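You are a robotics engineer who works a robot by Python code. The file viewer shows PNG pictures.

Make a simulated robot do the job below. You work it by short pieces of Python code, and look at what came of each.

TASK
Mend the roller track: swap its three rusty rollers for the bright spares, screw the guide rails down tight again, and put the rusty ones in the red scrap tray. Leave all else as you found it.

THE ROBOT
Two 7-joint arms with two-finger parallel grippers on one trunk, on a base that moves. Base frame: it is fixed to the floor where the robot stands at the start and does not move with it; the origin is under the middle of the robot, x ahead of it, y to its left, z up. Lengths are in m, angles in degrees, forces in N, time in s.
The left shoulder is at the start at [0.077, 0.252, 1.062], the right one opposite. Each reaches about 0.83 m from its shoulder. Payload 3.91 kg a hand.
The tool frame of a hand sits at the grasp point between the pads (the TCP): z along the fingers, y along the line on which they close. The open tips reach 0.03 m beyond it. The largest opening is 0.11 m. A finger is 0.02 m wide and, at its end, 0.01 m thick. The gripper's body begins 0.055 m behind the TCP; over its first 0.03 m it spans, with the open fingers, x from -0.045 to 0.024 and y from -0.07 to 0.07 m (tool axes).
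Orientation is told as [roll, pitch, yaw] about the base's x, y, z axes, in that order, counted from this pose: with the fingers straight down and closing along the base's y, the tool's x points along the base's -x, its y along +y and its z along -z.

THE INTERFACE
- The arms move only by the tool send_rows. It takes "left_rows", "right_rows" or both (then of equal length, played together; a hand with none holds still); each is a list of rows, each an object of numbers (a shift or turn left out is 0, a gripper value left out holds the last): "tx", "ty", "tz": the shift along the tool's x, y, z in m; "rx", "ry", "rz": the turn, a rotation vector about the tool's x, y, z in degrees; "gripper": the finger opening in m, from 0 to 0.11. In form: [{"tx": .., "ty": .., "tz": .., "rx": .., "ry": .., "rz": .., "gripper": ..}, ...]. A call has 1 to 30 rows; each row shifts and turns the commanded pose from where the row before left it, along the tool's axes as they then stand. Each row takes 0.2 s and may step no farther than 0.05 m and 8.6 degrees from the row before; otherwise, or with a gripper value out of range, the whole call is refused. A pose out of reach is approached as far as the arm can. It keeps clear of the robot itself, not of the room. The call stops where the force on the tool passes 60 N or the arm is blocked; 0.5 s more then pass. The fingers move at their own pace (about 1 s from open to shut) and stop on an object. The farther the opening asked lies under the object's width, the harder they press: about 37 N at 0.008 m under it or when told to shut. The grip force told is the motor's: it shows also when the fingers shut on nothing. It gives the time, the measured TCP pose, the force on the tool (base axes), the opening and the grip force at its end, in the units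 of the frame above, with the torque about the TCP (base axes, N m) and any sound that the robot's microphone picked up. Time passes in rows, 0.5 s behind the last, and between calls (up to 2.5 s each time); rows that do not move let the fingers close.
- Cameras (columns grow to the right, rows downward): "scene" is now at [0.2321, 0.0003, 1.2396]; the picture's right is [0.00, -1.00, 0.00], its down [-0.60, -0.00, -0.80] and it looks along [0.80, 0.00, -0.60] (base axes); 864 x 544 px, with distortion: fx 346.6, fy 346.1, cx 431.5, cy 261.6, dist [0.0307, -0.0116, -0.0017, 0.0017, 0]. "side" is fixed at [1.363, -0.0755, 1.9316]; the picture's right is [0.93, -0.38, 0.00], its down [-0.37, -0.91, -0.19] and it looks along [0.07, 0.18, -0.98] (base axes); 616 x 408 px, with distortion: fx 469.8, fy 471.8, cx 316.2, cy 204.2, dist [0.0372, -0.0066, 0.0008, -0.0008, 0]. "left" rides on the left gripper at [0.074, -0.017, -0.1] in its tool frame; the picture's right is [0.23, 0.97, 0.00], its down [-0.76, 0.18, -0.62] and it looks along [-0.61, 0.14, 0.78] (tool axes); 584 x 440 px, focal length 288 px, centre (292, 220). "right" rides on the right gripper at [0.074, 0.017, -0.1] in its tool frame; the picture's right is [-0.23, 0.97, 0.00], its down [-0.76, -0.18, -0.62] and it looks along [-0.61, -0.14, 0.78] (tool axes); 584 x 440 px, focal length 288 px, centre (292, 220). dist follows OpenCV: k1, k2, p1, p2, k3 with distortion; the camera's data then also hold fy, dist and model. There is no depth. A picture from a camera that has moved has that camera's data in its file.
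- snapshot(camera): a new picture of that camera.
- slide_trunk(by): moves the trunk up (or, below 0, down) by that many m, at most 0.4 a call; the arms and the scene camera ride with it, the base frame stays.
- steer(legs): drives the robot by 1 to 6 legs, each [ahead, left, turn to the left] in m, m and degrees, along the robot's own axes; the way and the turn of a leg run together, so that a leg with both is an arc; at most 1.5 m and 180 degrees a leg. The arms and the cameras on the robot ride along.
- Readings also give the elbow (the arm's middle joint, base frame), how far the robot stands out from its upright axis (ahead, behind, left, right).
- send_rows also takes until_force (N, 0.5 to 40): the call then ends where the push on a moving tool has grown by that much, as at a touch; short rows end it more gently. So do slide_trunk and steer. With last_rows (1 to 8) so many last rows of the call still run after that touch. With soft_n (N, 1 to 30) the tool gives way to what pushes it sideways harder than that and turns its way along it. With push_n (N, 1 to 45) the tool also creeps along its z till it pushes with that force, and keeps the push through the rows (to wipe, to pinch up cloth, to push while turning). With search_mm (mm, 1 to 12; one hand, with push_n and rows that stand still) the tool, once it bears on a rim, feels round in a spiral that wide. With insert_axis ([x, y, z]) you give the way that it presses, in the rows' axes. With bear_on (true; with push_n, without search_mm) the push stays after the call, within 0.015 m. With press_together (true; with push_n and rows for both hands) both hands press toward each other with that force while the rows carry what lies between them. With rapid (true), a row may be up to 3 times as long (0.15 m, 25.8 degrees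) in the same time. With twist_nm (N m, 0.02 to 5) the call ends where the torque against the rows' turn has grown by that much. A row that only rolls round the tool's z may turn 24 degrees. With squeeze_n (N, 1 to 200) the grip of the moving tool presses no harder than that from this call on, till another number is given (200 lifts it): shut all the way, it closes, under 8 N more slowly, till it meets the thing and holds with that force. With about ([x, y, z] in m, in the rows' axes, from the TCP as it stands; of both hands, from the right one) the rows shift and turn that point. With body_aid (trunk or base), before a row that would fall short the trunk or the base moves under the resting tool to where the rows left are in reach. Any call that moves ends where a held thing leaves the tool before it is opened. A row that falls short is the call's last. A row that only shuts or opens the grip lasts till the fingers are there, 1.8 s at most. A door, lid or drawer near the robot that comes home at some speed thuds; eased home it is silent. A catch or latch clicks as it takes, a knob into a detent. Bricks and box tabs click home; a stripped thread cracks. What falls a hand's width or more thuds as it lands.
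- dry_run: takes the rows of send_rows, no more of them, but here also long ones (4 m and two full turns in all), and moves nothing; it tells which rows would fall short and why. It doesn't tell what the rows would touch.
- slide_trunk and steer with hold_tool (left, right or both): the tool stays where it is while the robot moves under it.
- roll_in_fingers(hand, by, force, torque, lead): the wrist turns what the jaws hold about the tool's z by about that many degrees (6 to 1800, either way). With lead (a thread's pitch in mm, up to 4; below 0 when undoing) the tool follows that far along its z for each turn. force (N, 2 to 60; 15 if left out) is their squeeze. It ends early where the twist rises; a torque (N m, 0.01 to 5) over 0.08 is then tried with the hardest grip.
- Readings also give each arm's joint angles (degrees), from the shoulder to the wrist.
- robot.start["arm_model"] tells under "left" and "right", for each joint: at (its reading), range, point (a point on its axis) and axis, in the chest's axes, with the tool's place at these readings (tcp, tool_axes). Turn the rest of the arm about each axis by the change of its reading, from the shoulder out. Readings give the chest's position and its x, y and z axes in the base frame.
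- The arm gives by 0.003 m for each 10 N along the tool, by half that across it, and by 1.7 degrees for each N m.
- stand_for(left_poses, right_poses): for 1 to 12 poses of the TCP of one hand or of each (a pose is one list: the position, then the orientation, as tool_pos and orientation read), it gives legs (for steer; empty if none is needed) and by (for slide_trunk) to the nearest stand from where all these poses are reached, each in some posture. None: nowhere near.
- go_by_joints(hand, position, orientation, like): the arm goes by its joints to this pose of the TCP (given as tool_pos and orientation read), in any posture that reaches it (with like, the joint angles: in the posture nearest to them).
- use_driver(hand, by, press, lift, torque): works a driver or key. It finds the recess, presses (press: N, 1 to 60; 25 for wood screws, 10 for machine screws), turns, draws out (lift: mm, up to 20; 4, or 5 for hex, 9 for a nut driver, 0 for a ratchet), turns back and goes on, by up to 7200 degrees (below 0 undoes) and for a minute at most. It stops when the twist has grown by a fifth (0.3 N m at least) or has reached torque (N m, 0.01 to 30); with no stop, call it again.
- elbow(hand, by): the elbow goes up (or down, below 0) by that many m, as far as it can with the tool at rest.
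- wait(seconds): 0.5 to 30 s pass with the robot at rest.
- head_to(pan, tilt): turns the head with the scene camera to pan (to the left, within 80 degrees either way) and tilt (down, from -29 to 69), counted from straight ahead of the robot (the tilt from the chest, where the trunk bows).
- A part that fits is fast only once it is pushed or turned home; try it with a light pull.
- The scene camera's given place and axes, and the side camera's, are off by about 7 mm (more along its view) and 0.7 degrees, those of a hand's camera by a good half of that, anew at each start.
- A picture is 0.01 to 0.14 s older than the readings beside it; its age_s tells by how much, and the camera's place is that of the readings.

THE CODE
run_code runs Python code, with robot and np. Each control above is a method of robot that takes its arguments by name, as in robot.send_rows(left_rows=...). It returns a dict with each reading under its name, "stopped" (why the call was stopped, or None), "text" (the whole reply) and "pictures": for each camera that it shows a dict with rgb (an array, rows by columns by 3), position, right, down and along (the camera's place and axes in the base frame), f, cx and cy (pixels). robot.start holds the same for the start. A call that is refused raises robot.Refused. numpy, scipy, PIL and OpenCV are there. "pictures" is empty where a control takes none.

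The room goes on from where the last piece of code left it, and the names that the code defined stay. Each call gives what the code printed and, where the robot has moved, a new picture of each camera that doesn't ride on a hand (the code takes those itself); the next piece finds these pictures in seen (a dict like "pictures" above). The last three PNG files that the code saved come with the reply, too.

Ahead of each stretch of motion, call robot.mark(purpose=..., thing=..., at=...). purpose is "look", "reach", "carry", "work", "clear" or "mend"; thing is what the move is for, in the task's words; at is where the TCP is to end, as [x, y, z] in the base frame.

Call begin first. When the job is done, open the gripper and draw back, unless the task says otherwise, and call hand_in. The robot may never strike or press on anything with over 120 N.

Request:
begin()

```text
The code runs in /workdir/runs/start0.
clock: 0.0
left_tool_pos: [0.3419, 0.1312, 1.0269]
left_orientation: [-0.2, 0.0, 0.2]
left_ft_force: [-0.5, 0.0, -0.3]
left_moment: [0.01, 0.0, 0.02]
left_width: 0.11
left_finger_force: 0.1
left_joint angles: [135.0, 36.7, -71.4, 129.2, -64.9, 103.0, -82.7]
left_elbow: [0.3509, 0.4289, 1.1355]
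right_tool_pos: [0.4619, -0.1904, 1.0814]
right_orientation: [0.0, -0.1, 0.0]
right_ft_force: [0.2, 0.0, -0.5]
right_moment: [-0.02, -0.01, 0.0]
right_width: 0.1101
right_finger_force: 0.1
right_joint angles: [139.3, 40.2, -74.7, 104.0, -69.7, 111.6, -110.5]
right_elbow: [0.3366, -0.4449, 1.1519]
trunk travel left (down, up): [-0.325, 0.189]
robot x, y, heading: [0.0004, 0.0002, 0.1]
stands out: [0.508, 0.311, 0.499, 0.517]
chest position: [0.0587, 0.0003, 1.0733]
chest axes: [[0.8457, 0.0, -0.5337], [0.0, 1.0, 0.0], [0.5337, 0.0, 0.8457]]
head pan, tilt: [0.2, 37.1]
at 0 s; pictures: scene, side
```

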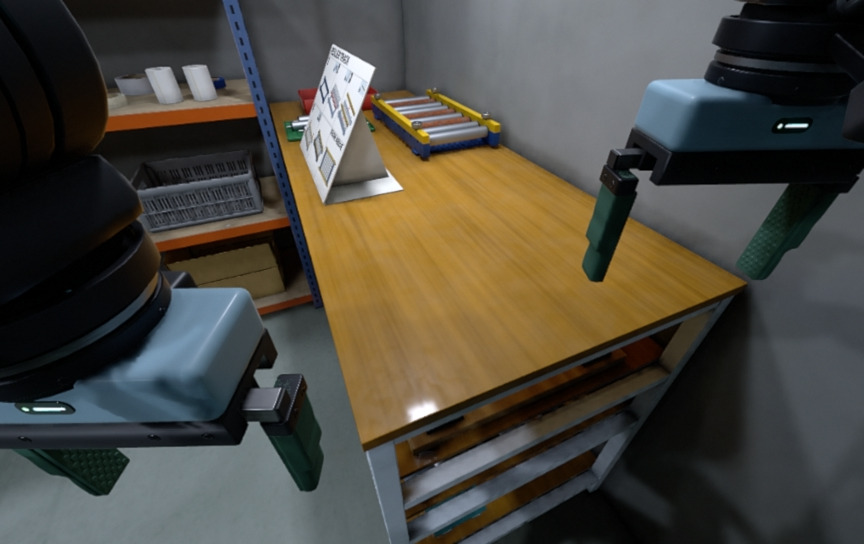

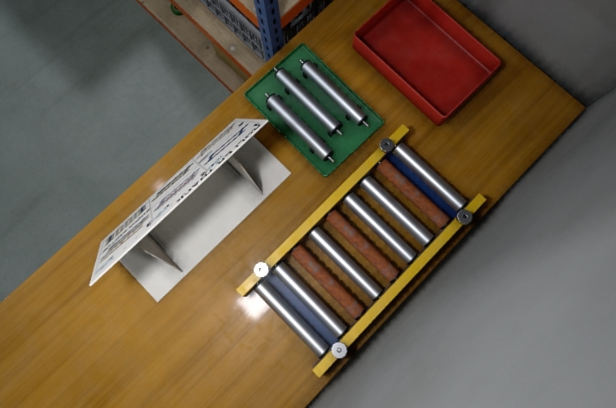

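```python
from PIL import Image
import cv2, json
print(robot.start.keys())
for k,v in robot.start.items():
    if k not in('pictures','text'): print(k,v)
P=robot.start['pictures']
for k,p in P.items():
    print(k,{a:b for a,b in p.items() if a!='rgb'})
def save(img,name,box=None,s=1):
    im=Image.fromarray(np.asarray(img).astype(np.uint8))
    if box: im=im.crop(box)
    if s!=1: im=im.resize((int(im.width*s),int(im.height*s)),Image.BICUBIC)
    im.save(name)
save(P['side']['rgb'],'side.png',s=2.5)
save(P['scene']['rgb'],'scene_c.png',(260,20,540,220),5)
```

```text
dict_keys(['stopped', 'text', 'clock', 'left_tool_pos', 'left_orientation', 'left_ft_force', 'left_moment', 'left_width', 'left_finger_force', 'left_joint angles', 'left_elbow', 'right_tool_pos', 'right_orientation', 'right_ft_force', 'right_moment', 'right_width', 'right_finger_force', 'right_joint angles', 'right_elbow', 'trunk travel left (down, up)', 'robot x, y, heading', 'stands out', 'chest position', 'chest axes', 'head pan, tilt', 'pictures', 'arm_model'])
stopped None
clock 0.0
left_tool_pos [0.3419, 0.1312, 1.0269]
left_orientation [-0.2, 0.0, 0.2]
left_ft_force [-0.5, 0.0, -0.3]
left_moment [0.01, 0.0, 0.02]
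left_width 0.11
left_finger_force 0.1
left_joint angles [135.0, 36.7, -71.4, 129.2, -64.9, 103.0, -82.7]
left_elbow [0.3509, 0.4289, 1.1355]
right_tool_pos [0.4619, -0.1904, 1.0814]
right_orientation [0.0, -0.1, 0.0]
right_ft_force [0.2, 0.0, -0.5]
right_moment [-0.02, -0.01, 0.0]
right_width 0.1101
right_finger_force 0.1
right_joint angles [139.3, 40.2, -74.7, 104.0, -69.7, 111.6, -110.5]
right_elbow [0.3366, -0.4449, 1.1519]
trunk travel left (down, up) [-0.325, 0.189]
robot x, y, heading [0.0004, 0.0002, 0.1]
stands out [0.508, 0.311, 0.499, 0.517]
chest position [0.0587, 0.0003, 1.0733]
chest axes [[0.8457, 0.0, -0.5337], [0.0, 1.0, 0.0], [0.5337, 0.0, 0.8457]]
head pan, tilt [0.2, 37.1]
arm_model {'left': {'at': [135.03, 36.65, -71.37, 129.15, -64.89, 102.97, -82.71], 'range': [[-66.0, 170.0], [-23.0, 147.0], [-147.0, 147.0], [2.0, 144.0], [-164.0, 164.0], [-115.0, 115.0], [-172.0, 172.0]], 'point': [[0.02, 0.182, 0.0], [0.02, 0.252, 0.0], [0.0766, 0.3116, 0.0567], [0.2139, 0.4279, 0.2077], [0.2085, 0.3323, 0.2452], [0.1618, 0.1304, 0.2717], [0.1912, 0.1303, 0.2252]], 'axis': [[0.0, -1.0, 0.0], [-0.7074, 0.0, 0.7068], [-0.567, -0.597, -0.5675], [0.8051, -0.2562, -0.5349], [0.2232, 0.9665, -0.127], [0.8392, -0.1242, 0.5295], [-0.5334, 0.0022, 0.8459]], 'slides': [False, False, False, False, False, False, False], 'tcp': [0.2632, 0.13, 0.111], 'tool_axes': [[-0.8459, -0.0027, -0.5334], [-0.0011, 1.0, -0.0033], [0.5334, -0.0022, -0.8459]]}, 'right': {'at': [139.27, 40.18, -74.65, 103.97, -69.72, 111.65, -110.51], 'range': [[-66.0, 170.0], [-23.0, 147.0], [-147.0, 147.0], [2.0, 144.0], [-164.0, 164.0], [-115.0, 115.0], [-172.0, 172.0]], 'point': [[0.02, -0.182, 0.0], [0.02, -0.252, 0.0], [0.0698, -0.3164, 0.0578], [0.192, -0.4446, 0.212], [0.2158, -0.3725, 0.2813], [0.2323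, -0.1906, 0.3827], [0.2617, -0.1906, 0.3361]], 'axis': [[0.0, -1.0, 0.0], [0.7578, 0.0, -0.6524], [0.4984, -0.6452, 0.579], [-0.8422, -0.2022, 0.4998], [0.079, 0.8707, 0.4855], [-0.7922, 0.3505, -0.4996], [0.5333, -0.0005, -0.8459]], 'slides': [False, False, False, False, False, False, False], 'tcp': [0.3337, -0.1907, 0.2219], 'tool_axes': [[-0.8459, 0.0002, -0.5333], [0.0004, 1.0, -0.0003], [0.5333, -0.0005, -0.8459]]}}
scene {'position': array([2.3210e-01, 3.0000e-04, 1.2396e+00]), 'right': array([ 0.0031, -1.    ,  0.    ]), 'down': array([-0.6026, -0.0019, -0.7981]), 'along': array([ 0.798 ,  0.0025, -0.6026]), 'f': 346.6, 'cx': 431.5, 'cy': 261.6, 'fy': 346.1, 'dist': array([ 0.0307, -0.0116, -0.0017,  0.0017,  0.    ]), 'model': 'radial', 'age_s': 0.12}
right {'position': array([ 0.3878, -0.1738,  1.1833]), 'right': array([0.2267, 0.974 , 0.    ]), 'down': array([ 0.7611, -0.1772,  0.6239]), 'along': array([ 0.6077, -0.1414, -0.7814]), 'f': 288.1, 'cx': 292.0, 'cy': 220.0, 'age_s': 0.096}
left {'position': array([0.2674, 0.1119, 1.1269]), 'right': array([-0.2306,  0.973 , -0.0027]), 'down': array([0.7607, 0.182 , 0.623 ]), 'along': array([ 0.6067,  0.1416, -0.7822]), 'f': 288.1, 'cx': 292.0, 'cy': 220.0, 'age_s': 0.111}
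side {'position': array([ 1.363 , -0.0755,  1.9316]), 'right': array([ 0.9251, -0.3798,  0.    ]), 'down': array([-0.3725, -0.9073, -0.1949]), 'along': array([ 0.074 ,  0.1803, -0.9808]), 'f': 469.8, 'cx': 316.2, 'cy': 204.2, 'fy': 471.8, 'dist': array([ 0.0372, -0.0066,  0.0008, -0.0008,  0.    ]), 'model': 'radial', 'age_s': 0.124}
at 0 s; pictures: side.png, scene_c.png
```

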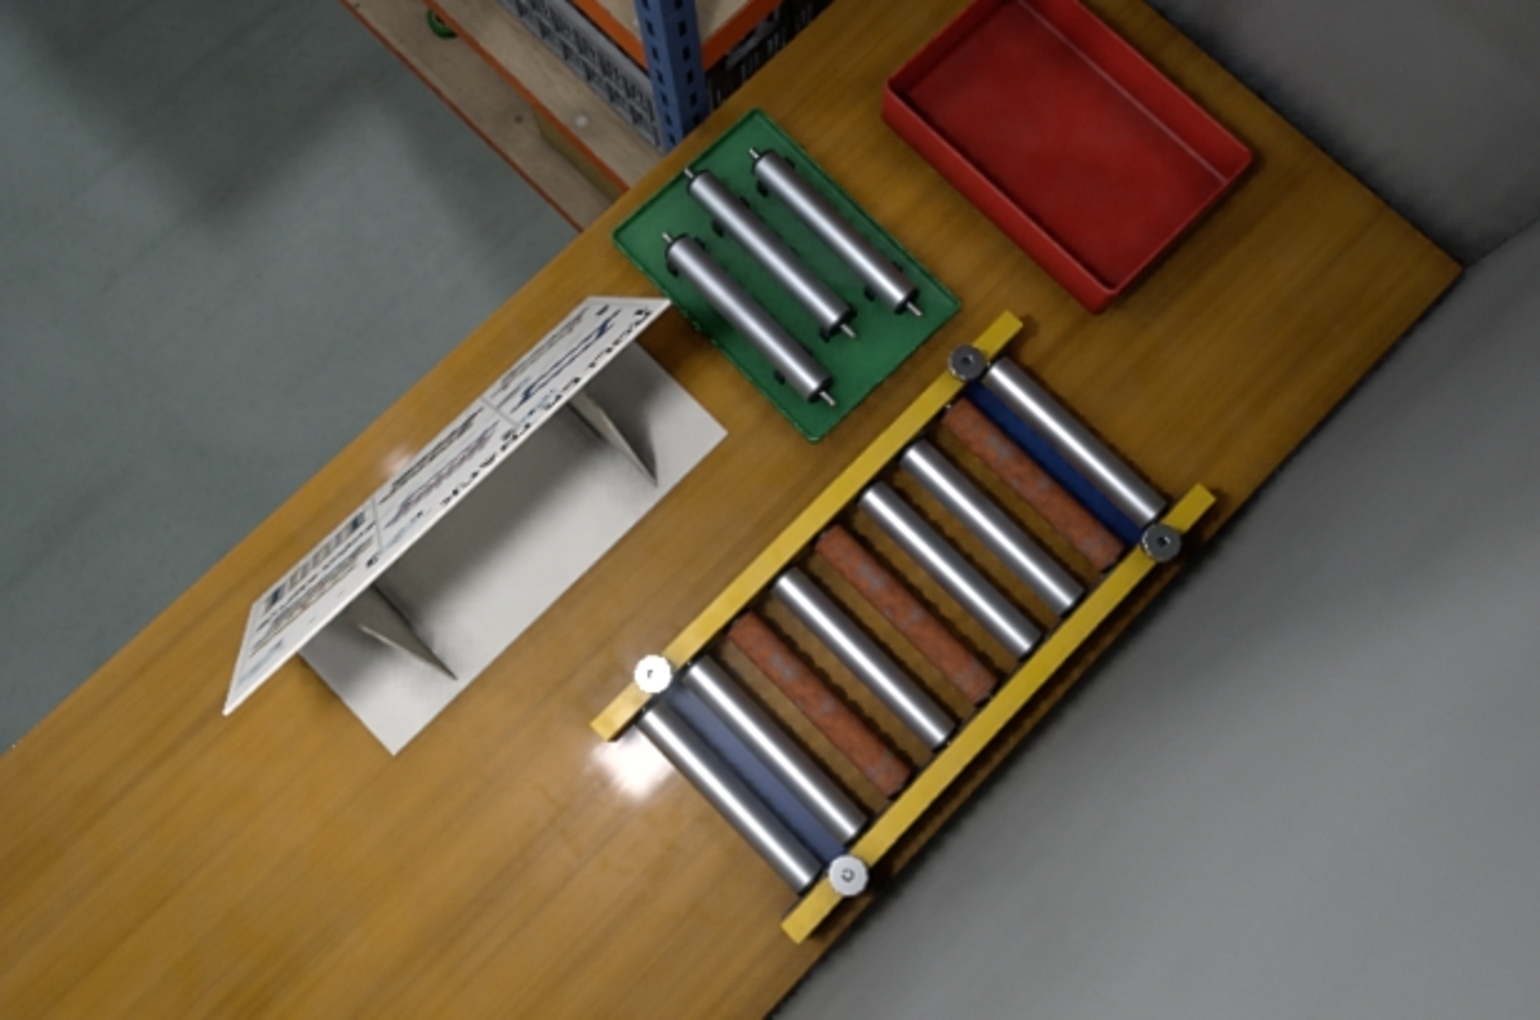

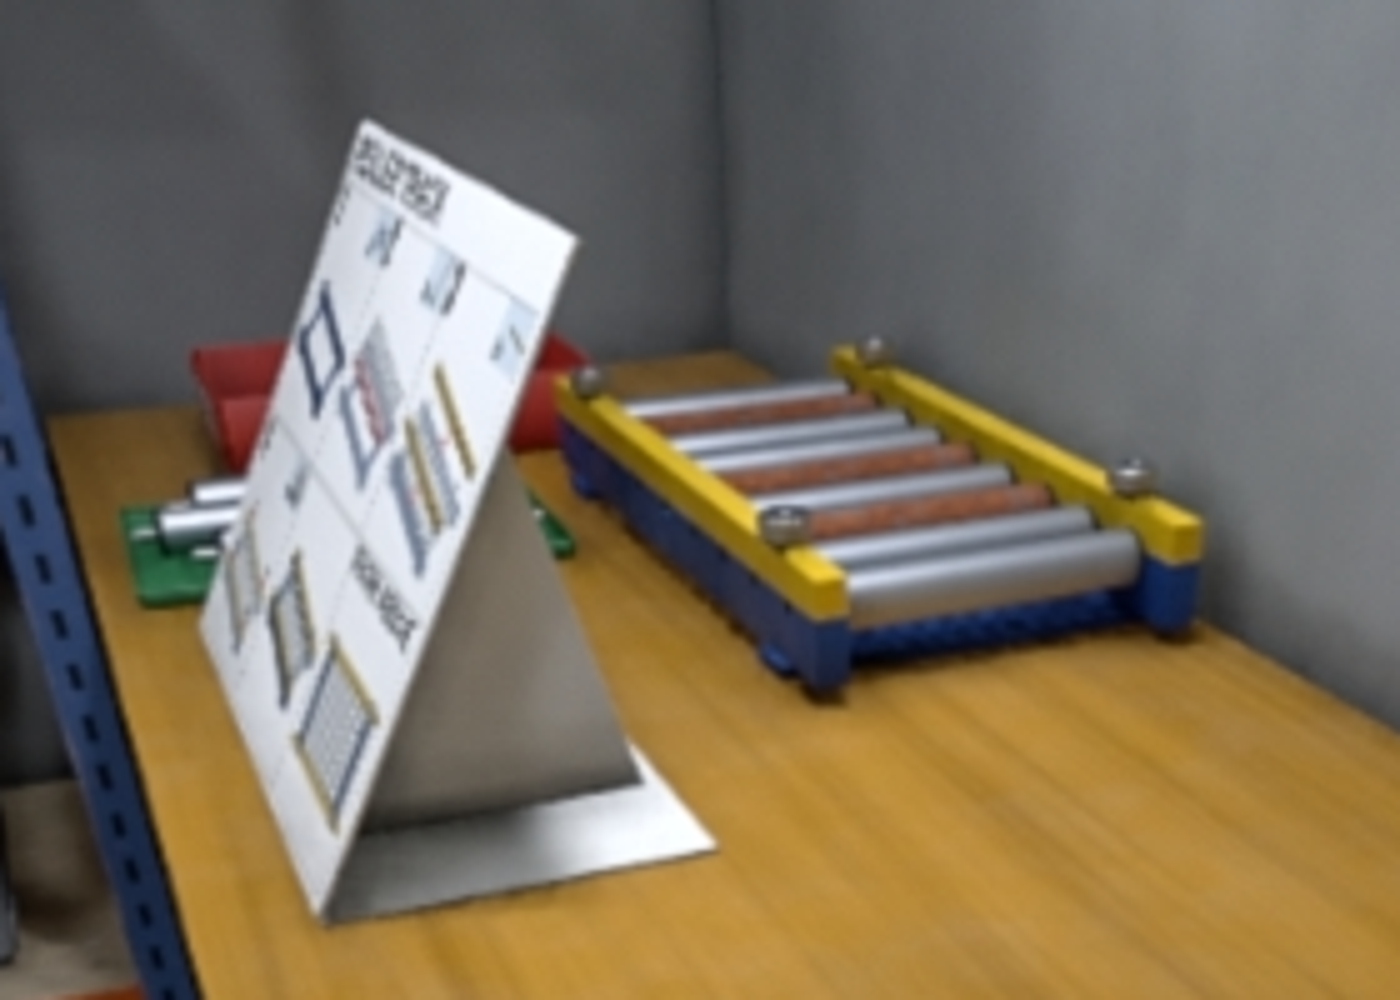

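```python
def ray(p,u,v):
    fx=p['f'];fy=p.get('fy',fx)
    K=np.array([[fx,0,p['cx']],[0,fy,p['cy']],[0,0,1]])
    d=p.get('dist',None)
    if d is not None:
        xy=cv2.undistortPoints(np.array([[[u,v]]],float),K,np.array(d,float))[0,0]
    else: xy=np.array([(u-p['cx'])/fx,(v-p['cy'])/fy])
    r=xy[0]*np.array(p['right'])+xy[1]*np.array(p['down'])+np.array(p['along'])
    return np.array(p['position']),r/np.linalg.norm(r)
def onz(p,u,v,z):
    o,r=ray(p,u,v); return o+r*(z-o[2])/r[2]
def tri(obs):
    A=np.zeros((3,3));b=np.zeros(3);rs=[]
    for p,u,v in obs:
        o,r=ray(p,u,v);M=np.eye(3)-np.outer(r,r);A+=M;b+=M@o;rs.append((o,M))
    x=np.linalg.solve(A,b)
    return x,[round(float(np.linalg.norm(M@(x-o))),4) for o,M in rs]
def proj(p,X):
    X=np.atleast_2d(X)-np.array(p['position'])
    c=np.stack([X@np.array(p['right']),X@np.array(p['down']),X@np.array(p['along'])],1)
    x=c[:,0]/c[:,2];y=c[:,1]/c[:,2]
    d=p.get('dist',None)
    if d is not None:
        k1,k2,p1,p2,k3=d;r2=x*x+y*y;g=1+k1*r2+k2*r2**2+k3*r2**3
        x,y=x*g+2*p1*x*y+p2*(r2+2*x*x),y*g+p1*(r2+2*y*y)+2*p2*x*y
    return np.stack([x*p['f']+p['cx'],y*p.get('fy',p['f'])+p['cy']],1)
np.set_printoptions(precision=4,suppress=True,linewidth=150)
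S0=P['scene'];D0=P['side']
def sc(u,v): return (S0,260+u/5-0.4,20+v/5-0.4)
def sd(u,v): return (D0,u/2.5-0.3,v/2.5-0.3)
pts={'kn_near_left':(sc(785,520),sd(653,674)),'kn_near_right':(sc(1132,470),sd(848,875)),'kn_far_left':(sc(589,374),sd(966,361)),'kn_far_right':(sc(874,345),sd(1160,541)),
'card_top_near':(sc(578,238),sd(226,713)),'card_top_far':(sc(364,121),sd(670,301)),'cardbase':(sc(716,848),sd(394,755)),'tablecorner':(sc(730,350),sd(1464,266)),'green':(sc(143,600),sd(614,237)),'cardfootfar':(sc(200,625),sd(590,298)),'cardfootnear':(sc(322,918),sd(253,604))}
for k,o in pts.items(): print(k,*tri(o))
```

```text
kn_near_left [1.2788 0.0345 0.9492] [0.0125, 0.0125]
kn_near_right [ 1.3681 -0.1744  0.9557] [0.0105, 0.0105]
kn_far_left [1.6274 0.1872 0.9529] [0.0172, 0.0172]
kn_far_right [ 1.7131 -0.0215  0.9588] [0.0158, 0.0158]
card_top_near [1.019  0.1025 1.126 ] [0.0127, 0.0127]
card_top_far [1.3981 0.2682 1.1264] [0.0184, 0.0184]
cardbase [1.0334 0.0635 0.86  ] [0.0112, 0.0112]
tablecorner [2.1216 0.1151 0.8755] [0.0199, 0.0199]
green [1.3832 0.4556 0.8633] [0.0182, 0.0182]
cardfootfar [1.34   0.406  0.8623] [0.0179, 0.0179]
cardfootnear [0.9558 0.2403 0.8593] [0.0117, 0.0117]
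at 0 s; pictures: none, as the robot has not moved
```

```python
for n,(u,v) in {'near left':(364,446),'near right':(746,285),'far left':(269,103),'far right':(406,90),'edge':(300,217)}.items(): print(n,onz(S0,u,v,0.86))
for n,(u,v) in {'shelf foot':(318,305),'shelf bottom l':(262,315),'table leg':(600,490)}.items(): print(n,onz(S0,u,v,0.0))
for n,(u,v) in {'edge1':(0,756),'edge2':(835,0),'corner':(1464,266),'e3':(765,1018),'e4':(1148,0),'red1':(885,110),'red2':(1100,312),'red3':(1252,160),'g1':(614,237),'g2':(757,110),'g3':(961,305),'g4':(815,441),'cb1':(394,755),'cb2':(727,434),'cb3':(253,604),'cb4':(590,298)}.items(): print(n,onz(*sd(u,v),0.86))
save(S0['rgb'],'s.png',s=2)
save(P['left']['rgb'],'l.png',s=1.5);save(P['right']['rgb'],'r.png',s=1.5)
```

```text
near left [0.409  0.0727 0.86  ]
near right [ 0.6715 -0.512   0.86  ]
far left [1.9139 0.7362 0.86  ]
far right [2.2048 0.1388 0.86  ]
edge [0.8952 0.2893 0.86  ]
shelf foot [1.5049 0.5812 0.    ]
shelf bottom l [1.4345 0.8362 0.    ]
table leg [ 0.6813 -0.5262  0.    ]
edge1 [0.7184 0.1838 0.86  ]
edge2 [1.6844 0.5904 0.86  ]
corner [2.1318 0.0975 0.86  ]
e3 [ 1.257  -0.2751  0.86  ]
e4 [1.9758 0.4692 0.86  ]
red1 [1.6839 0.4606 0.86  ]
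red2 [1.7918 0.1886 0.86  ]
red3 [1.9952 0.2736 0.86  ]
g1 [1.3873 0.4375 0.86  ]
g2 [1.5662 0.5089 0.86  ]
g3 [1.6716 0.2459 0.86  ]
g4 [1.49   0.1751 0.86  ]
cb1 [1.0342 0.0523 0.86  ]
cb2 [1.4159 0.2128 0.86  ]
cb3 [0.9593 0.2282 0.86  ]
cb4 [1.3438 0.3879 0.86  ]
at 0 s; pictures: s.png, l.png, r.png
```

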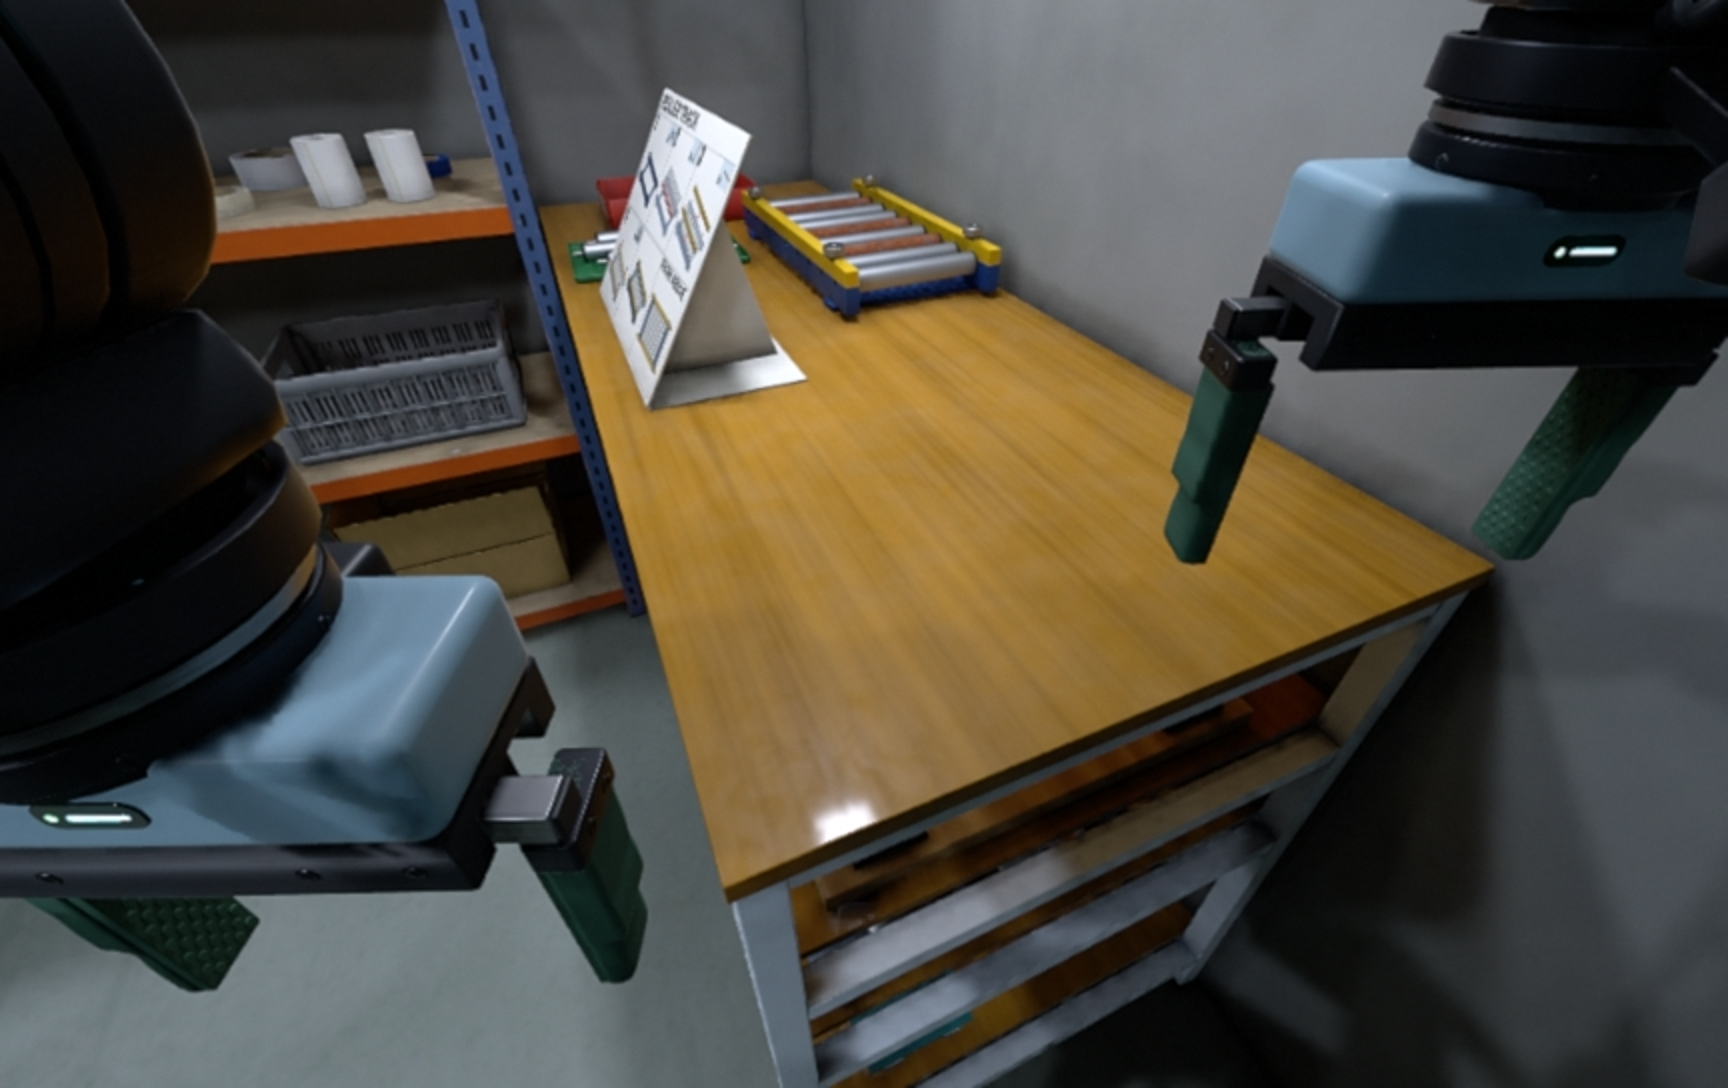

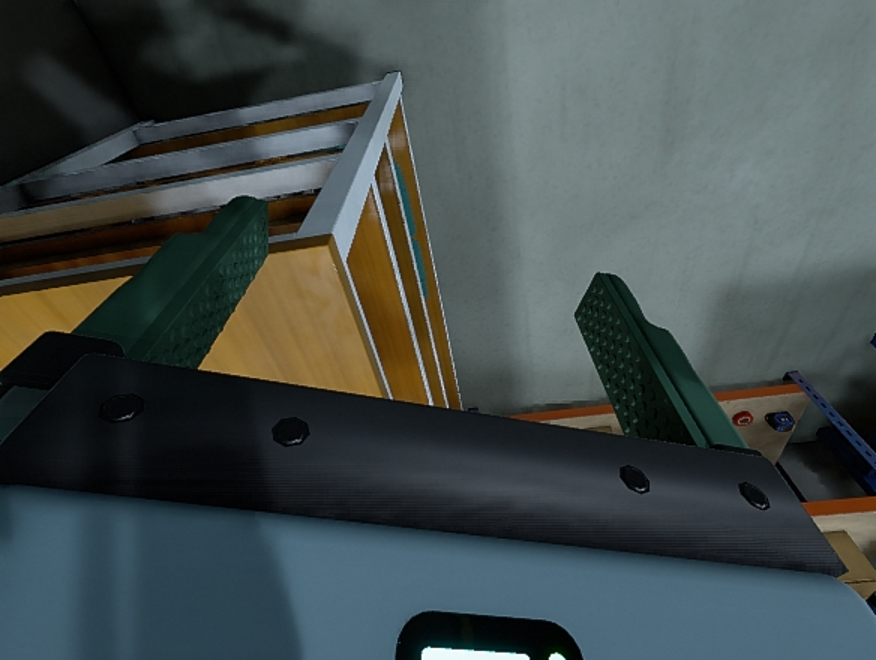

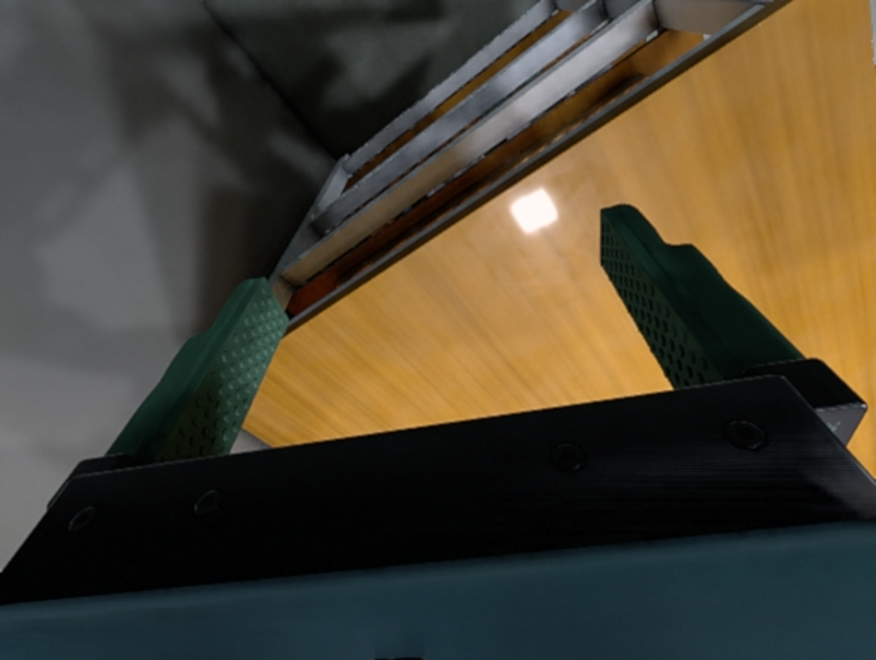

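```python
TH=np.radians(23.0)
O=np.array([0.409,0.065]);U=np.array([np.cos(TH),np.sin(TH)]);V=np.array([np.sin(TH),-np.cos(TH)])
def uv(x): x=np.array(x)[:2]-O; return np.array([x@U,x@V])
def xy(u,v,z=None):
    p=O+u*U+v*V
    return p if z is None else np.array([p[0],p[1],z])
K={'NL':[1.279,0.0345,0.96],'NR':[1.368,-0.174,0.96],'FL':[1.627,0.187,0.96],'FR':[1.713,-0.0215,0.96],'red':[1.82,0.35,0.95],'green':[1.53,0.34,0.9]}
for k,p in K.items():
    print(k,uv(p))
    for h in ('left','right'):
        try:
            r=robot.stand_for(**{h+'_poses':[list(p)+[0,0,-67]]})
            print(' ',h,{a:b for a,b in r.items() if a not in('pictures',)})
        except Exception as e: print(' ',h,e)
```

```text
NL [0.7889 0.368 ]
  left {'stopped': None, 'text': 'legs: [[0.9, 0.6, 0.0], [0.0, 0.0, -90.0]]\nby: 0.0', 'legs': [[0.9, 0.6, 0.0], [0.0, 0.0, -90.0]], 'by': 0.0}
  right {'stopped': None, 'text': 'legs: [[0.825, 0.6, 0.0]]\nby: 0.0', 'legs': [[0.825, 0.6, 0.0]], 'by': 0.0}
NR [0.7894 0.5947]
  left {'stopped': None, 'text': 'legs: None\nby: None', 'legs': None, 'by': None}
  right {'stopped': None, 'text': 'legs: None\nby: None', 'legs': None, 'by': None}
FL [1.1688 0.3636]
  left {'stopped': None, 'text': 'legs: [[1.05, 0.675, 0.0], [0.0, 0.0, -90.0]]\nby: 0.0', 'legs': [[1.05, 0.675, 0.0], [0.0, 0.0, -90.0]], 'by': 0.0}
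  right {'stopped': None, 'text': 'legs: [[1.05, 0.675, 0.0], [0.0, 0.0, 15.0]]\nby: 0.0', 'legs': [[1.05, 0.675, 0.0], [0.0, 0.0, 15.0]], 'by': 0.0}
FR [1.1665 0.5891]
  left {'stopped': None, 'text': 'legs: None\nby: None', 'legs': None, 'by': None}
  right {'stopped': None, 'text': 'legs: None\nby: None', 'legs': None, 'by': None}
red [1.4102 0.289 ]
  left {'stopped': None, 'text': 'legs: [[1.05, 0.675, 0.0], [0.0, 0.0, -90.0]]\nby: 0.0', 'legs': [[1.05, 0.675, 0.0], [0.0, 0.0, -90.0]], 'by': 0.0}
  right {'stopped': None, 'text': 'legs: [[1.05, 0.675, 0.0], [0.0, 0.0, 30.0]]\nby: 0.0', 'legs': [[1.05, 0.675, 0.0], [0.0, 0.0, 30.0]], 'by': 0.0}
green [1.1393 0.1849]
  left {'stopped': None, 'text': 'legs: [[0.9, 0.6, 0.0], [0.0, 0.0, -60.0]]\nby: 0.0', 'legs': [[0.9, 0.6, 0.0], [0.0, 0.0, -60.0]], 'by': 0.0}
  right {'stopped': None, 'text': 'legs: [[0.975, 0.675, 0.0]]\nby: 0.0', 'legs': [[0.975, 0.675, 0.0]], 'by': 0.0}
at 0 s; pictures: scene, side
```

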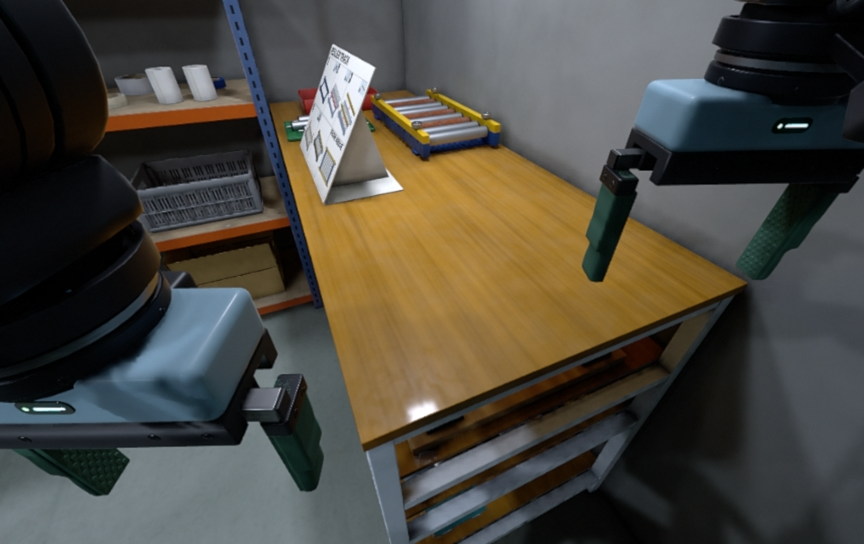

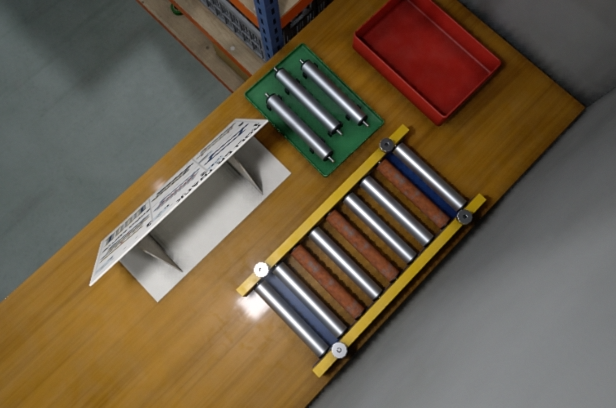

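```python
from scipy.spatial.transform import Rotation as Rot
R0=np.diag([-1.,1,-1])
def Rof(o): return Rot.from_euler('xyz',o,degrees=True).as_matrix()@R0
def oof(R): return list(Rot.from_matrix(R@R0.T).as_euler('xyz',degrees=True))
last=robot.start
def pose(h,r=None):
    r=r or last
    return np.array(r[h+'_tool_pos']),Rof(r[h+'_orientation'])
def row(p0,Ra,p1,Rb,g=None):
    t=Ra.T@(np.array(p1)-p0);w=Rot.from_matrix(Ra.T@Rb).as_rotvec(degrees=True)
    d=dict(tx=float(t[0]),ty=float(t[1]),tz=float(t[2]),rx=float(w[0]),ry=float(w[1]),rz=float(w[2]))
    if g is not None:d['gripper']=float(g)
    return d
p0,Ra=pose('right')
for x in (0.66,0.70,0.72,0.75,0.8,0.85,0.9):
    r=robot.dry_run(right_rows=[row(p0,Ra,[x,-0.252,0.96],Rof([0,0,0]))])
    print(x,r['text'])
for x in (0.72,0.8,0.9,1.0):
    r=robot.dry_run(right_rows=[row(p0,Ra,[x,-0.252,0.6],Rof([0,0,0]))])
    print(x,0.6,r['text'])
```

```text
0.66 every row is in reach
0.7 every row is in reach
0.72 right hand would fall short: row 1 (row 1: joint 7 at its end (1 is at the shoulder); short by 0.007 m and 0.0 degrees; no clear posture reaches the last pose from here; it does with the base 0.1 m ahead and 0.0 to the left; it does with the tool turned by [21.0, -21.0, 0.0] degrees about the base axes; with body_aid the robot looks for a place from which the rows are in reach)
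0.75 right hand would fall short: row 1 (row 1: joint 7 at its end (1 is at the shoulder); short by 0.041 m and 0.0 degrees; no clear posture reaches the last pose from here; it does with the base 0.1 m ahead and 0.0 to the left; it does with the tool turned by [0.0, -30.0, 0.0] degrees about the base axes; with body_aid the robot looks for a place from which the rows are in reach)
0.8 right hand would fall short: row 1 (row 1: joint 7 at its end (1 is at the shoulder); short by 0.099 m and 0.0 degrees; no clear posture reaches the last pose from here; it does with the base 0.2 m ahead and 0.0 to the left; with body_aid the robot looks for a place from which the rows are in reach)
0.85 right hand would fall short: row 1 (row 1: joint 7 at its end (1 is at the shoulder); short by 0.153 m and 0.0 degrees; no clear posture reaches the last pose from here; it does with the base 0.2 m ahead and 0.0 to the left; with body_aid the robot looks for a place from which the rows are in reach)
0.9 right hand would fall short: row 1 (row 1: the arm is stretched; short by 0.206 m and 0.0 degrees; no clear posture reaches the last pose from here; it does with the base 0.3 m ahead and 0.0 to the left; with body_aid the robot looks for a place from which the rows are in reach)
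0.72 0.6 right hand would fall short: row 1 (row 1: joint 7 at its end (1 is at the shoulder); short by 0.071 m and 0.0 degrees; the last pose is in reach with the trunk moved by -0.25 m; with body_aid the robot looks for a place from which the rows are in reach)
0.8 0.6 right hand would fall short: row 1 (row 1: joint 7 at its end (1 is at the shoulder); short by 0.163 m and 0.0 degrees; no clear posture reaches the last pose from here; it does with the base 0.1 m ahead and 0.0 to the left and the trunk moved by -0.3; with body_aid the robot looks for a place from which the rows are in reach)
0.9 0.6 right hand would fall short: row 1 (row 1: joint 7 at its end (1 is at the shoulder); short by 0.272 m and 0.0 degrees; no clear posture reaches the last pose from here; it does with the base 0.2 m ahead and 0.0 to the left and the trunk moved by -0.3; with body_aid the robot looks for a place from which the rows are in reach)
1.0 0.6 right hand would fall short: row 1 (row 1: joint 7 at its end (1 is at the shoulder); short by 0.376 m and 0.0 degrees; no clear posture reaches the last pose from here; it does with the base 0.3 m ahead and 0.0 to the left and the trunk moved by -0.3; with body_aid the robot looks for a place from which the rows are in reach)
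at 0 s; pictures: scene, side
```

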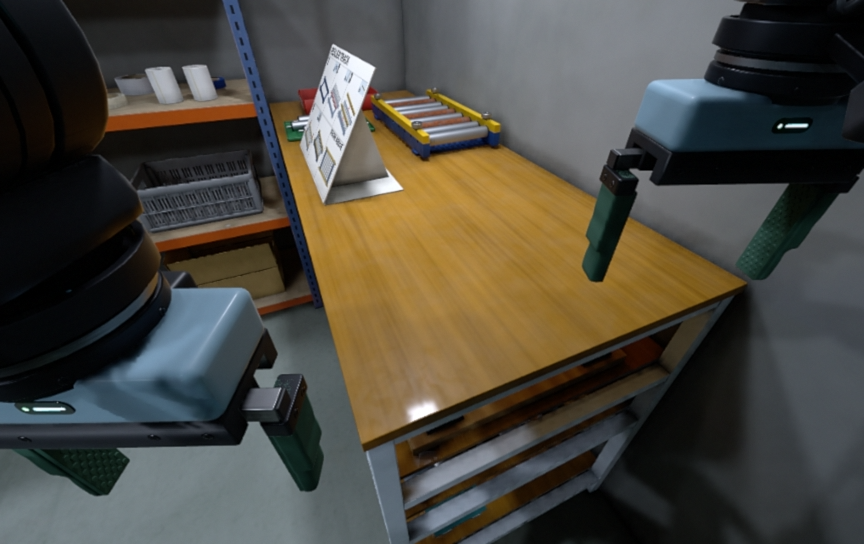

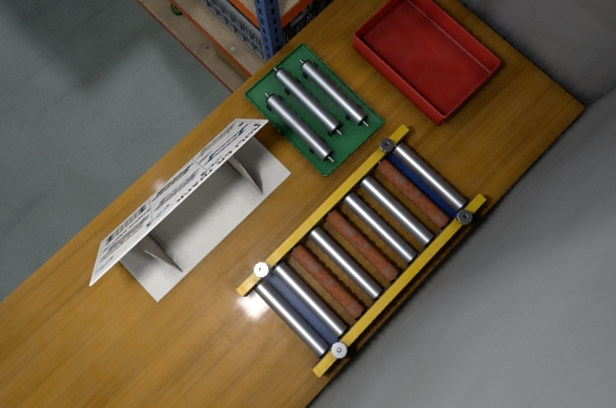

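```python
def sf(h,poses):
    r=robot.stand_for(**{h+'_poses':[list(map(float,p)) for p in poses]})
    if r['legs'] is None: return None
    L=r['legs'];pos=np.array(L[0][:2]) if L else np.zeros(2);hd=sum(l[2] for l in L)
    return uv(pos).round(3),hd-23,r['by']
import time
t=time.time()
for u in (0.79,1.167):
  for v in (0.42,0.46,0.50,0.53,0.56,0.58):
    print(u,v,[sf(h,[list(xy(u,v,0.96))+[0,0,-67]]) for h in('left','right')])
print(time.time()-t)
```

```text
0.79 0.42 [(array([ 0.661, -0.301]), -113.0, 0.0), (array([ 0.661, -0.301]), -23.0, 0.0)]
0.79 0.46 [(array([ 0.661, -0.301]), -113.0, 0.0), (array([ 0.661, -0.301]), -8.0, 0.0)]
0.79 0.5 [None, (array([ 0.661, -0.301]), -8.0, 0.0)]
0.79 0.53 [None, (array([ 0.661, -0.301]), -8.0, 0.0)]
0.79 0.56 [None, None]
0.79 0.58 [None, None]
1.167 0.42 [(array([ 0.828, -0.311]), -113.0, 0.0), (array([ 0.828, -0.311]), 7.0, 0.0)]
1.167 0.46 [None, (array([ 0.828, -0.311]), 7.0, 0.0)]
1.167 0.5 [None, None]
1.167 0.53 [None, None]
1.167 0.56 [None, None]
1.167 0.58 [None, None]
6.078963279724121
at 0 s; pictures: scene, side
```

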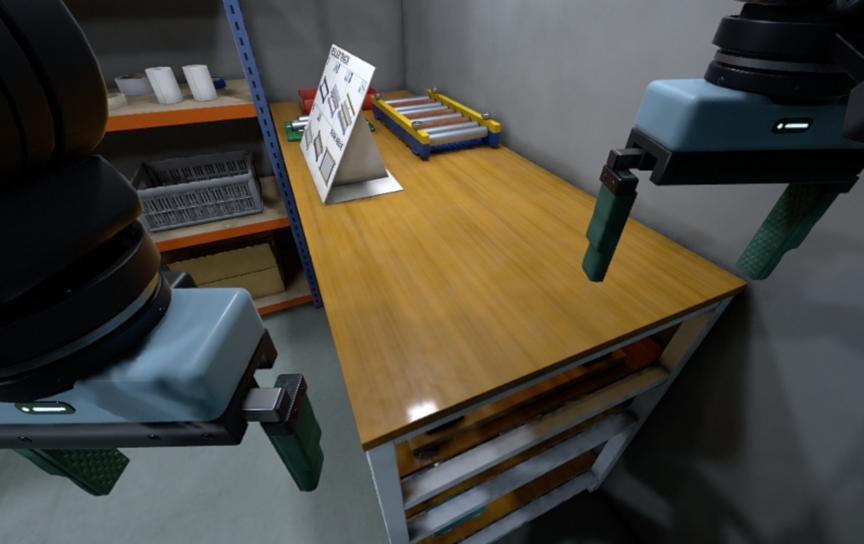

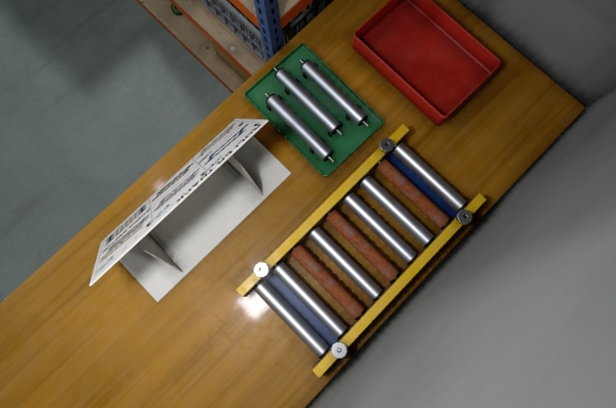

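```python
def show(r,keys=None):
    global last
    last=r
    print(r['text'])
robot.mark(purpose='reach',thing='roller track',at=[0.342,0.131,1.2])
r=robot.slide_trunk(by=0.17);show(r)
robot.mark(purpose='look',thing='floor beside the table',at=list(r['left_tool_pos']))
r=robot.head_to(pan=70,tilt=50);show(r)
```

```text
clock: 2.7
left_tool_pos: [0.3432, 0.1289, 1.1946]
left_orientation: [-0.2, 0.2, 0.0]
left_ft_force: [-1.0, -1.0, -0.3]
left_moment: [0.0, 0.0, 0.0]
left_width: 0.11
left_finger_force: 0.0
left_joint angles: [100.6, 31.9, -60.5, 119.9, -75.8, 115.1, -88.9]
left_elbow: [0.3189, 0.4069, 1.246]
right_tool_pos: [0.4612, -0.1899, 1.2509]
right_orientation: [-0.1, 0.2, -0.1]
right_ft_force: [-0.1, 0.4, 0.2]
right_moment: [0.01, 0.01, 0.01]
right_width: 0.1101
right_finger_force: 0.1
right_joint angles: [113.4, 34.8, -70.7, 92.0, -78.7, 115.0, -118.6]
right_elbow: [0.3031, -0.4186, 1.3098]
trunk travel left (down, up): [-0.495, 0.019]
robot x, y, heading: [0.0005, 0.0002, 0.1]
stands out: [0.513, 0.28, 0.48, 0.495]
chest position: [0.0022, 0.0003, 1.2448]
chest axes: [[0.9771, 0.0, -0.2127], [0.0, 1.0, 0.0], [0.2127, 0.0, 0.9771]]
head pan, tilt: [0.2, 37.1]
clock: 4.5
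left_tool_pos: [0.3415, 0.1301, 1.1963]
left_orientation: [-0.2, 0.1, 0.0]
left_ft_force: [-0.1, -0.2, -0.4]
left_moment: [0.02, 0.0, 0.01]
left_width: 0.11
left_finger_force: 0.0
left_joint angles: [100.8, 31.9, -60.5, 119.9, -75.8, 115.1, -88.9]
left_elbow: [0.3179, 0.4029, 1.2464]
right_tool_pos: [0.461, -0.1901, 1.2525]
right_orientation: [-0.1, 0.1, -0.1]
right_ft_force: [0.0, -0.2, 0.6]
right_moment: [-0.01, -0.01, 0.04]
right_width: 0.1101
right_finger_force: 0.1
right_joint angles: [113.5, 34.8, -70.7, 92.1, -78.7, 115.0, -118.5]
right_elbow: [0.3031, -0.4186, 1.3098]
trunk travel left (down, up): [-0.495, 0.019]
robot x, y, heading: [0.0004, 0.0002, 0.1]
stands out: [0.511, 0.28, 0.48, 0.495]
chest position: [0.0005, -0.0, 1.2452]
chest axes: [[0.9773, 0.0, -0.2117], [0.0, 1.0, 0.0], [0.2117, 0.0, 0.9773]]
head pan, tilt: [69.9, 50.0]
at 4 s; pictures: scene, side
```

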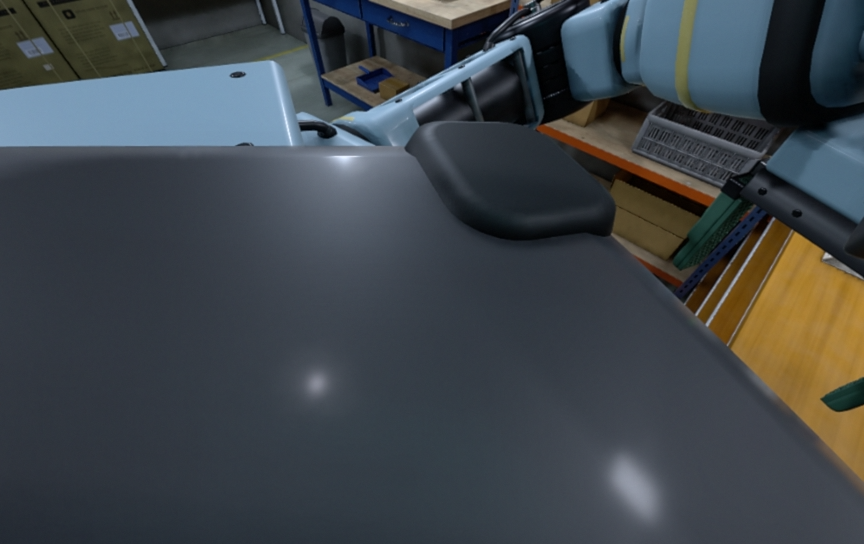

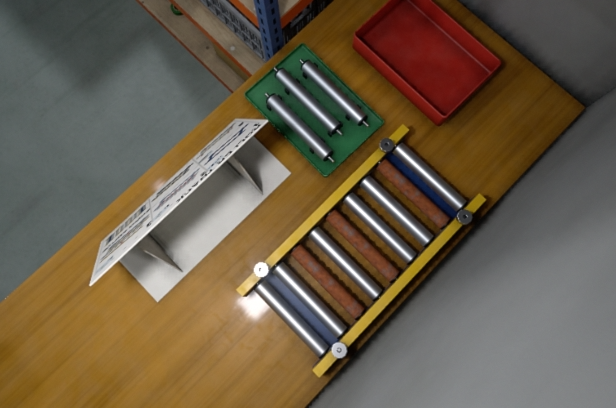

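```python
def snap(c):
    r=robot.snapshot(camera=c)
    return r['pictures'][c]
L=snap('left');save(L['rgb'],'l.png',s=1.5)
S1=seen['scene'];print({a:b for a,b in S1.items() if a!='rgb'})
for n,(u,v) in {'boxes':(165,68),'boxes2':(80,80),'bench leg':(330,104),'lowest seen':(320,112)}.items(): 
    p=onz(S1,u,v,0);print(n,p,uv(p))
for u,v in [(583,0),(583,100),(583,200),(400,0),(292,0)]:
    p=onz(L,u,v,0);print(u,v,p,uv(p))
```

```text
{'position': array([0.0672, 0.0773, 1.4125]), 'right': array([ 0.9392, -0.3434,  0.    ]), 'down': array([-0.2629, -0.7192, -0.6432]), 'along': array([ 0.2209,  0.6041, -0.7657]), 'f': 346.6, 'cx': 431.5, 'cy': 261.6, 'fy': 346.1, 'dist': array([ 0.0307, -0.0116, -0.0017,  0.0017,  0.    ]), 'model': 'radial', 'age_s': 0.13}
boxes [-1.1169  4.3823  0.    ] [ 0.2823 -4.5703]
boxes2 [-1.8171  4.3423  0.    ] [-0.3779 -4.8071]
bench leg [0.2641 3.1318 0.    ] [ 1.0649 -2.8796]
lowest seen [0.1633 3.0214 0.    ] [ 0.929  -2.8174]
583 0 [0.0567 1.1298 0.    ] [ 0.0917 -1.1178]
583 100 [0.3415 1.418  0.    ] [ 0.4665 -1.2718]
583 200 [0.7751 1.8568 0.    ] [ 1.0371 -1.5063]
400 0 [0.2062 0.4929 0.    ] [-0.0195 -0.4731]
292 0 [0.2945 0.1166 0.    ] [-0.0852 -0.0922]
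at 4 s; pictures: l.png
```

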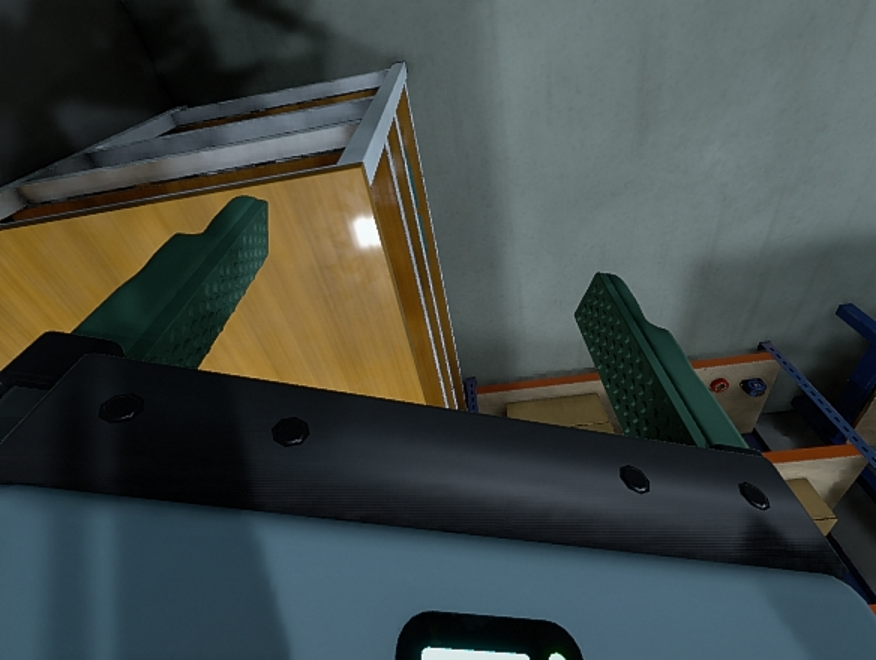

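```python
def legto(cur,tgt):
    # cur,tgt: x,y,heading(deg) -> one arc leg
    d=np.array(tgt[:2])-np.array(cur[:2]);h=np.radians(cur[2]);th=np.radians(tgt[2]-cur[2])
    d=np.array([[np.cos(h),np.sin(h)],[-np.sin(h),np.cos(h)]])@d
    if abs(th)>1e-6:
        M=np.array([[np.sin(th),-(1-np.cos(th))],[1-np.cos(th),np.sin(th)]])/th
        d=np.linalg.solve(M,d)
    return [float(d[0]),float(d[1]),float(np.degrees(th))]
cur=last['robot x, y, heading']
mid=[0.03,0.30,0.0];tg=list(xy(0.60,-0.50))+[-62]
legs=[legto(cur,mid),legto(mid,tg)];print(legs,tg)
robot.mark(purpose='look',thing='instruction card and roller track',at=[1.04,0.53,1.196])
r=robot.head_to(pan=10,tilt=30)
r=robot.steer(legs=legs);show(r);print(uv(r['robot x, y, heading']))
```

```text
[[0.02986161734097617, 0.29977409302348135, -0.1], [0.4139666875980637, 0.8121147285116088, -62.0]] [np.float64(0.7659373478268273), np.float64(0.7596911038197844), -62]
clock: 16.4
left_tool_pos: [1.0524, 0.5249, 1.1967]
left_orientation: [-0.1, 0.2, -61.0]
left_ft_force: [0.1, -0.5, -0.6]
left_moment: [0.03, 0.0, 0.02]
left_width: 0.11
left_finger_force: 0.0
left_joint angles: [100.8, 31.9, -60.5, 120.0, -75.7, 115.1, -88.9]
left_elbow: [1.2821, 0.677, 1.2471]
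right_tool_pos: [0.8293, 0.2645, 1.2511]
right_orientation: [0.1, 0.1, -61.2]
right_ft_force: [0.0, -0.1, -1.2]
right_moment: [0.01, 0.0, -0.02]
right_width: 0.1101
right_finger_force: 0.1
right_joint angles: [113.5, 34.8, -70.7, 92.1, -78.7, 115.0, -118.5]
right_elbow: [0.5512, 0.2937, 1.3088]
trunk travel left (down, up): [-0.494, 0.021]
robot x, y, heading: [0.772, 0.7617, -61.1]
stands out: [0.512, 0.28, 0.48, 0.494]
chest position: [0.7745, 0.7598, 1.2458]
chest axes: [[0.4725, -0.8554, -0.2124], [0.8753, 0.4836, -0.0007], [0.1033, -0.1856, 0.9772]]
head pan, tilt: [9.9, 30.0]
cut short: leg 2
[ 0.6064 -0.4995]
at 16 s; pictures: scene, side
```

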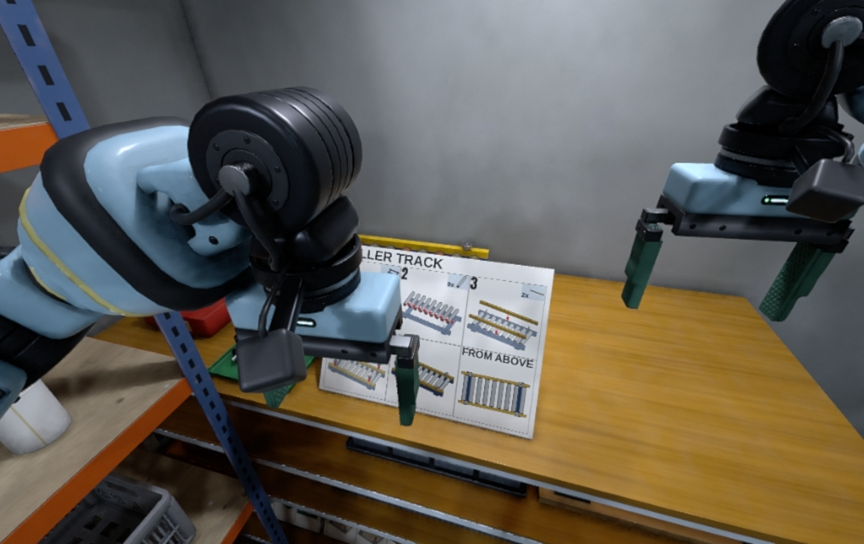

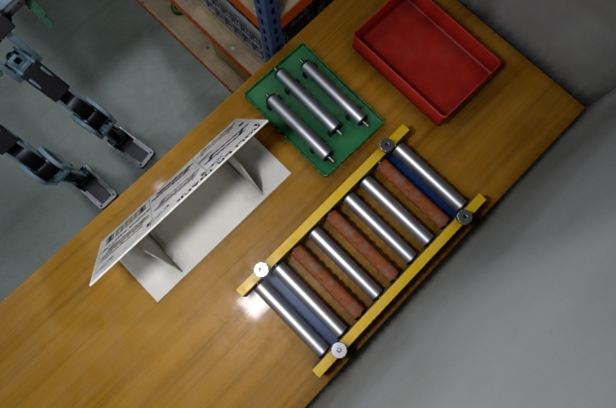

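```python
print(r['stopped'])
S2=seen['scene'];D2=seen['side']
save(S2['rgb'],'card.png',(310,225,570,445),5)
save(D2['rgb'],'legs.png',(0,0,260,260),4)
L=snap('left');Rr=snap('right')
save(np.hstack([L['rgb'],Rr['rgb']]),'lr.png',s=1.5)
```

```text
None
at 16 s; pictures: card.png, legs.png, lr.png
```

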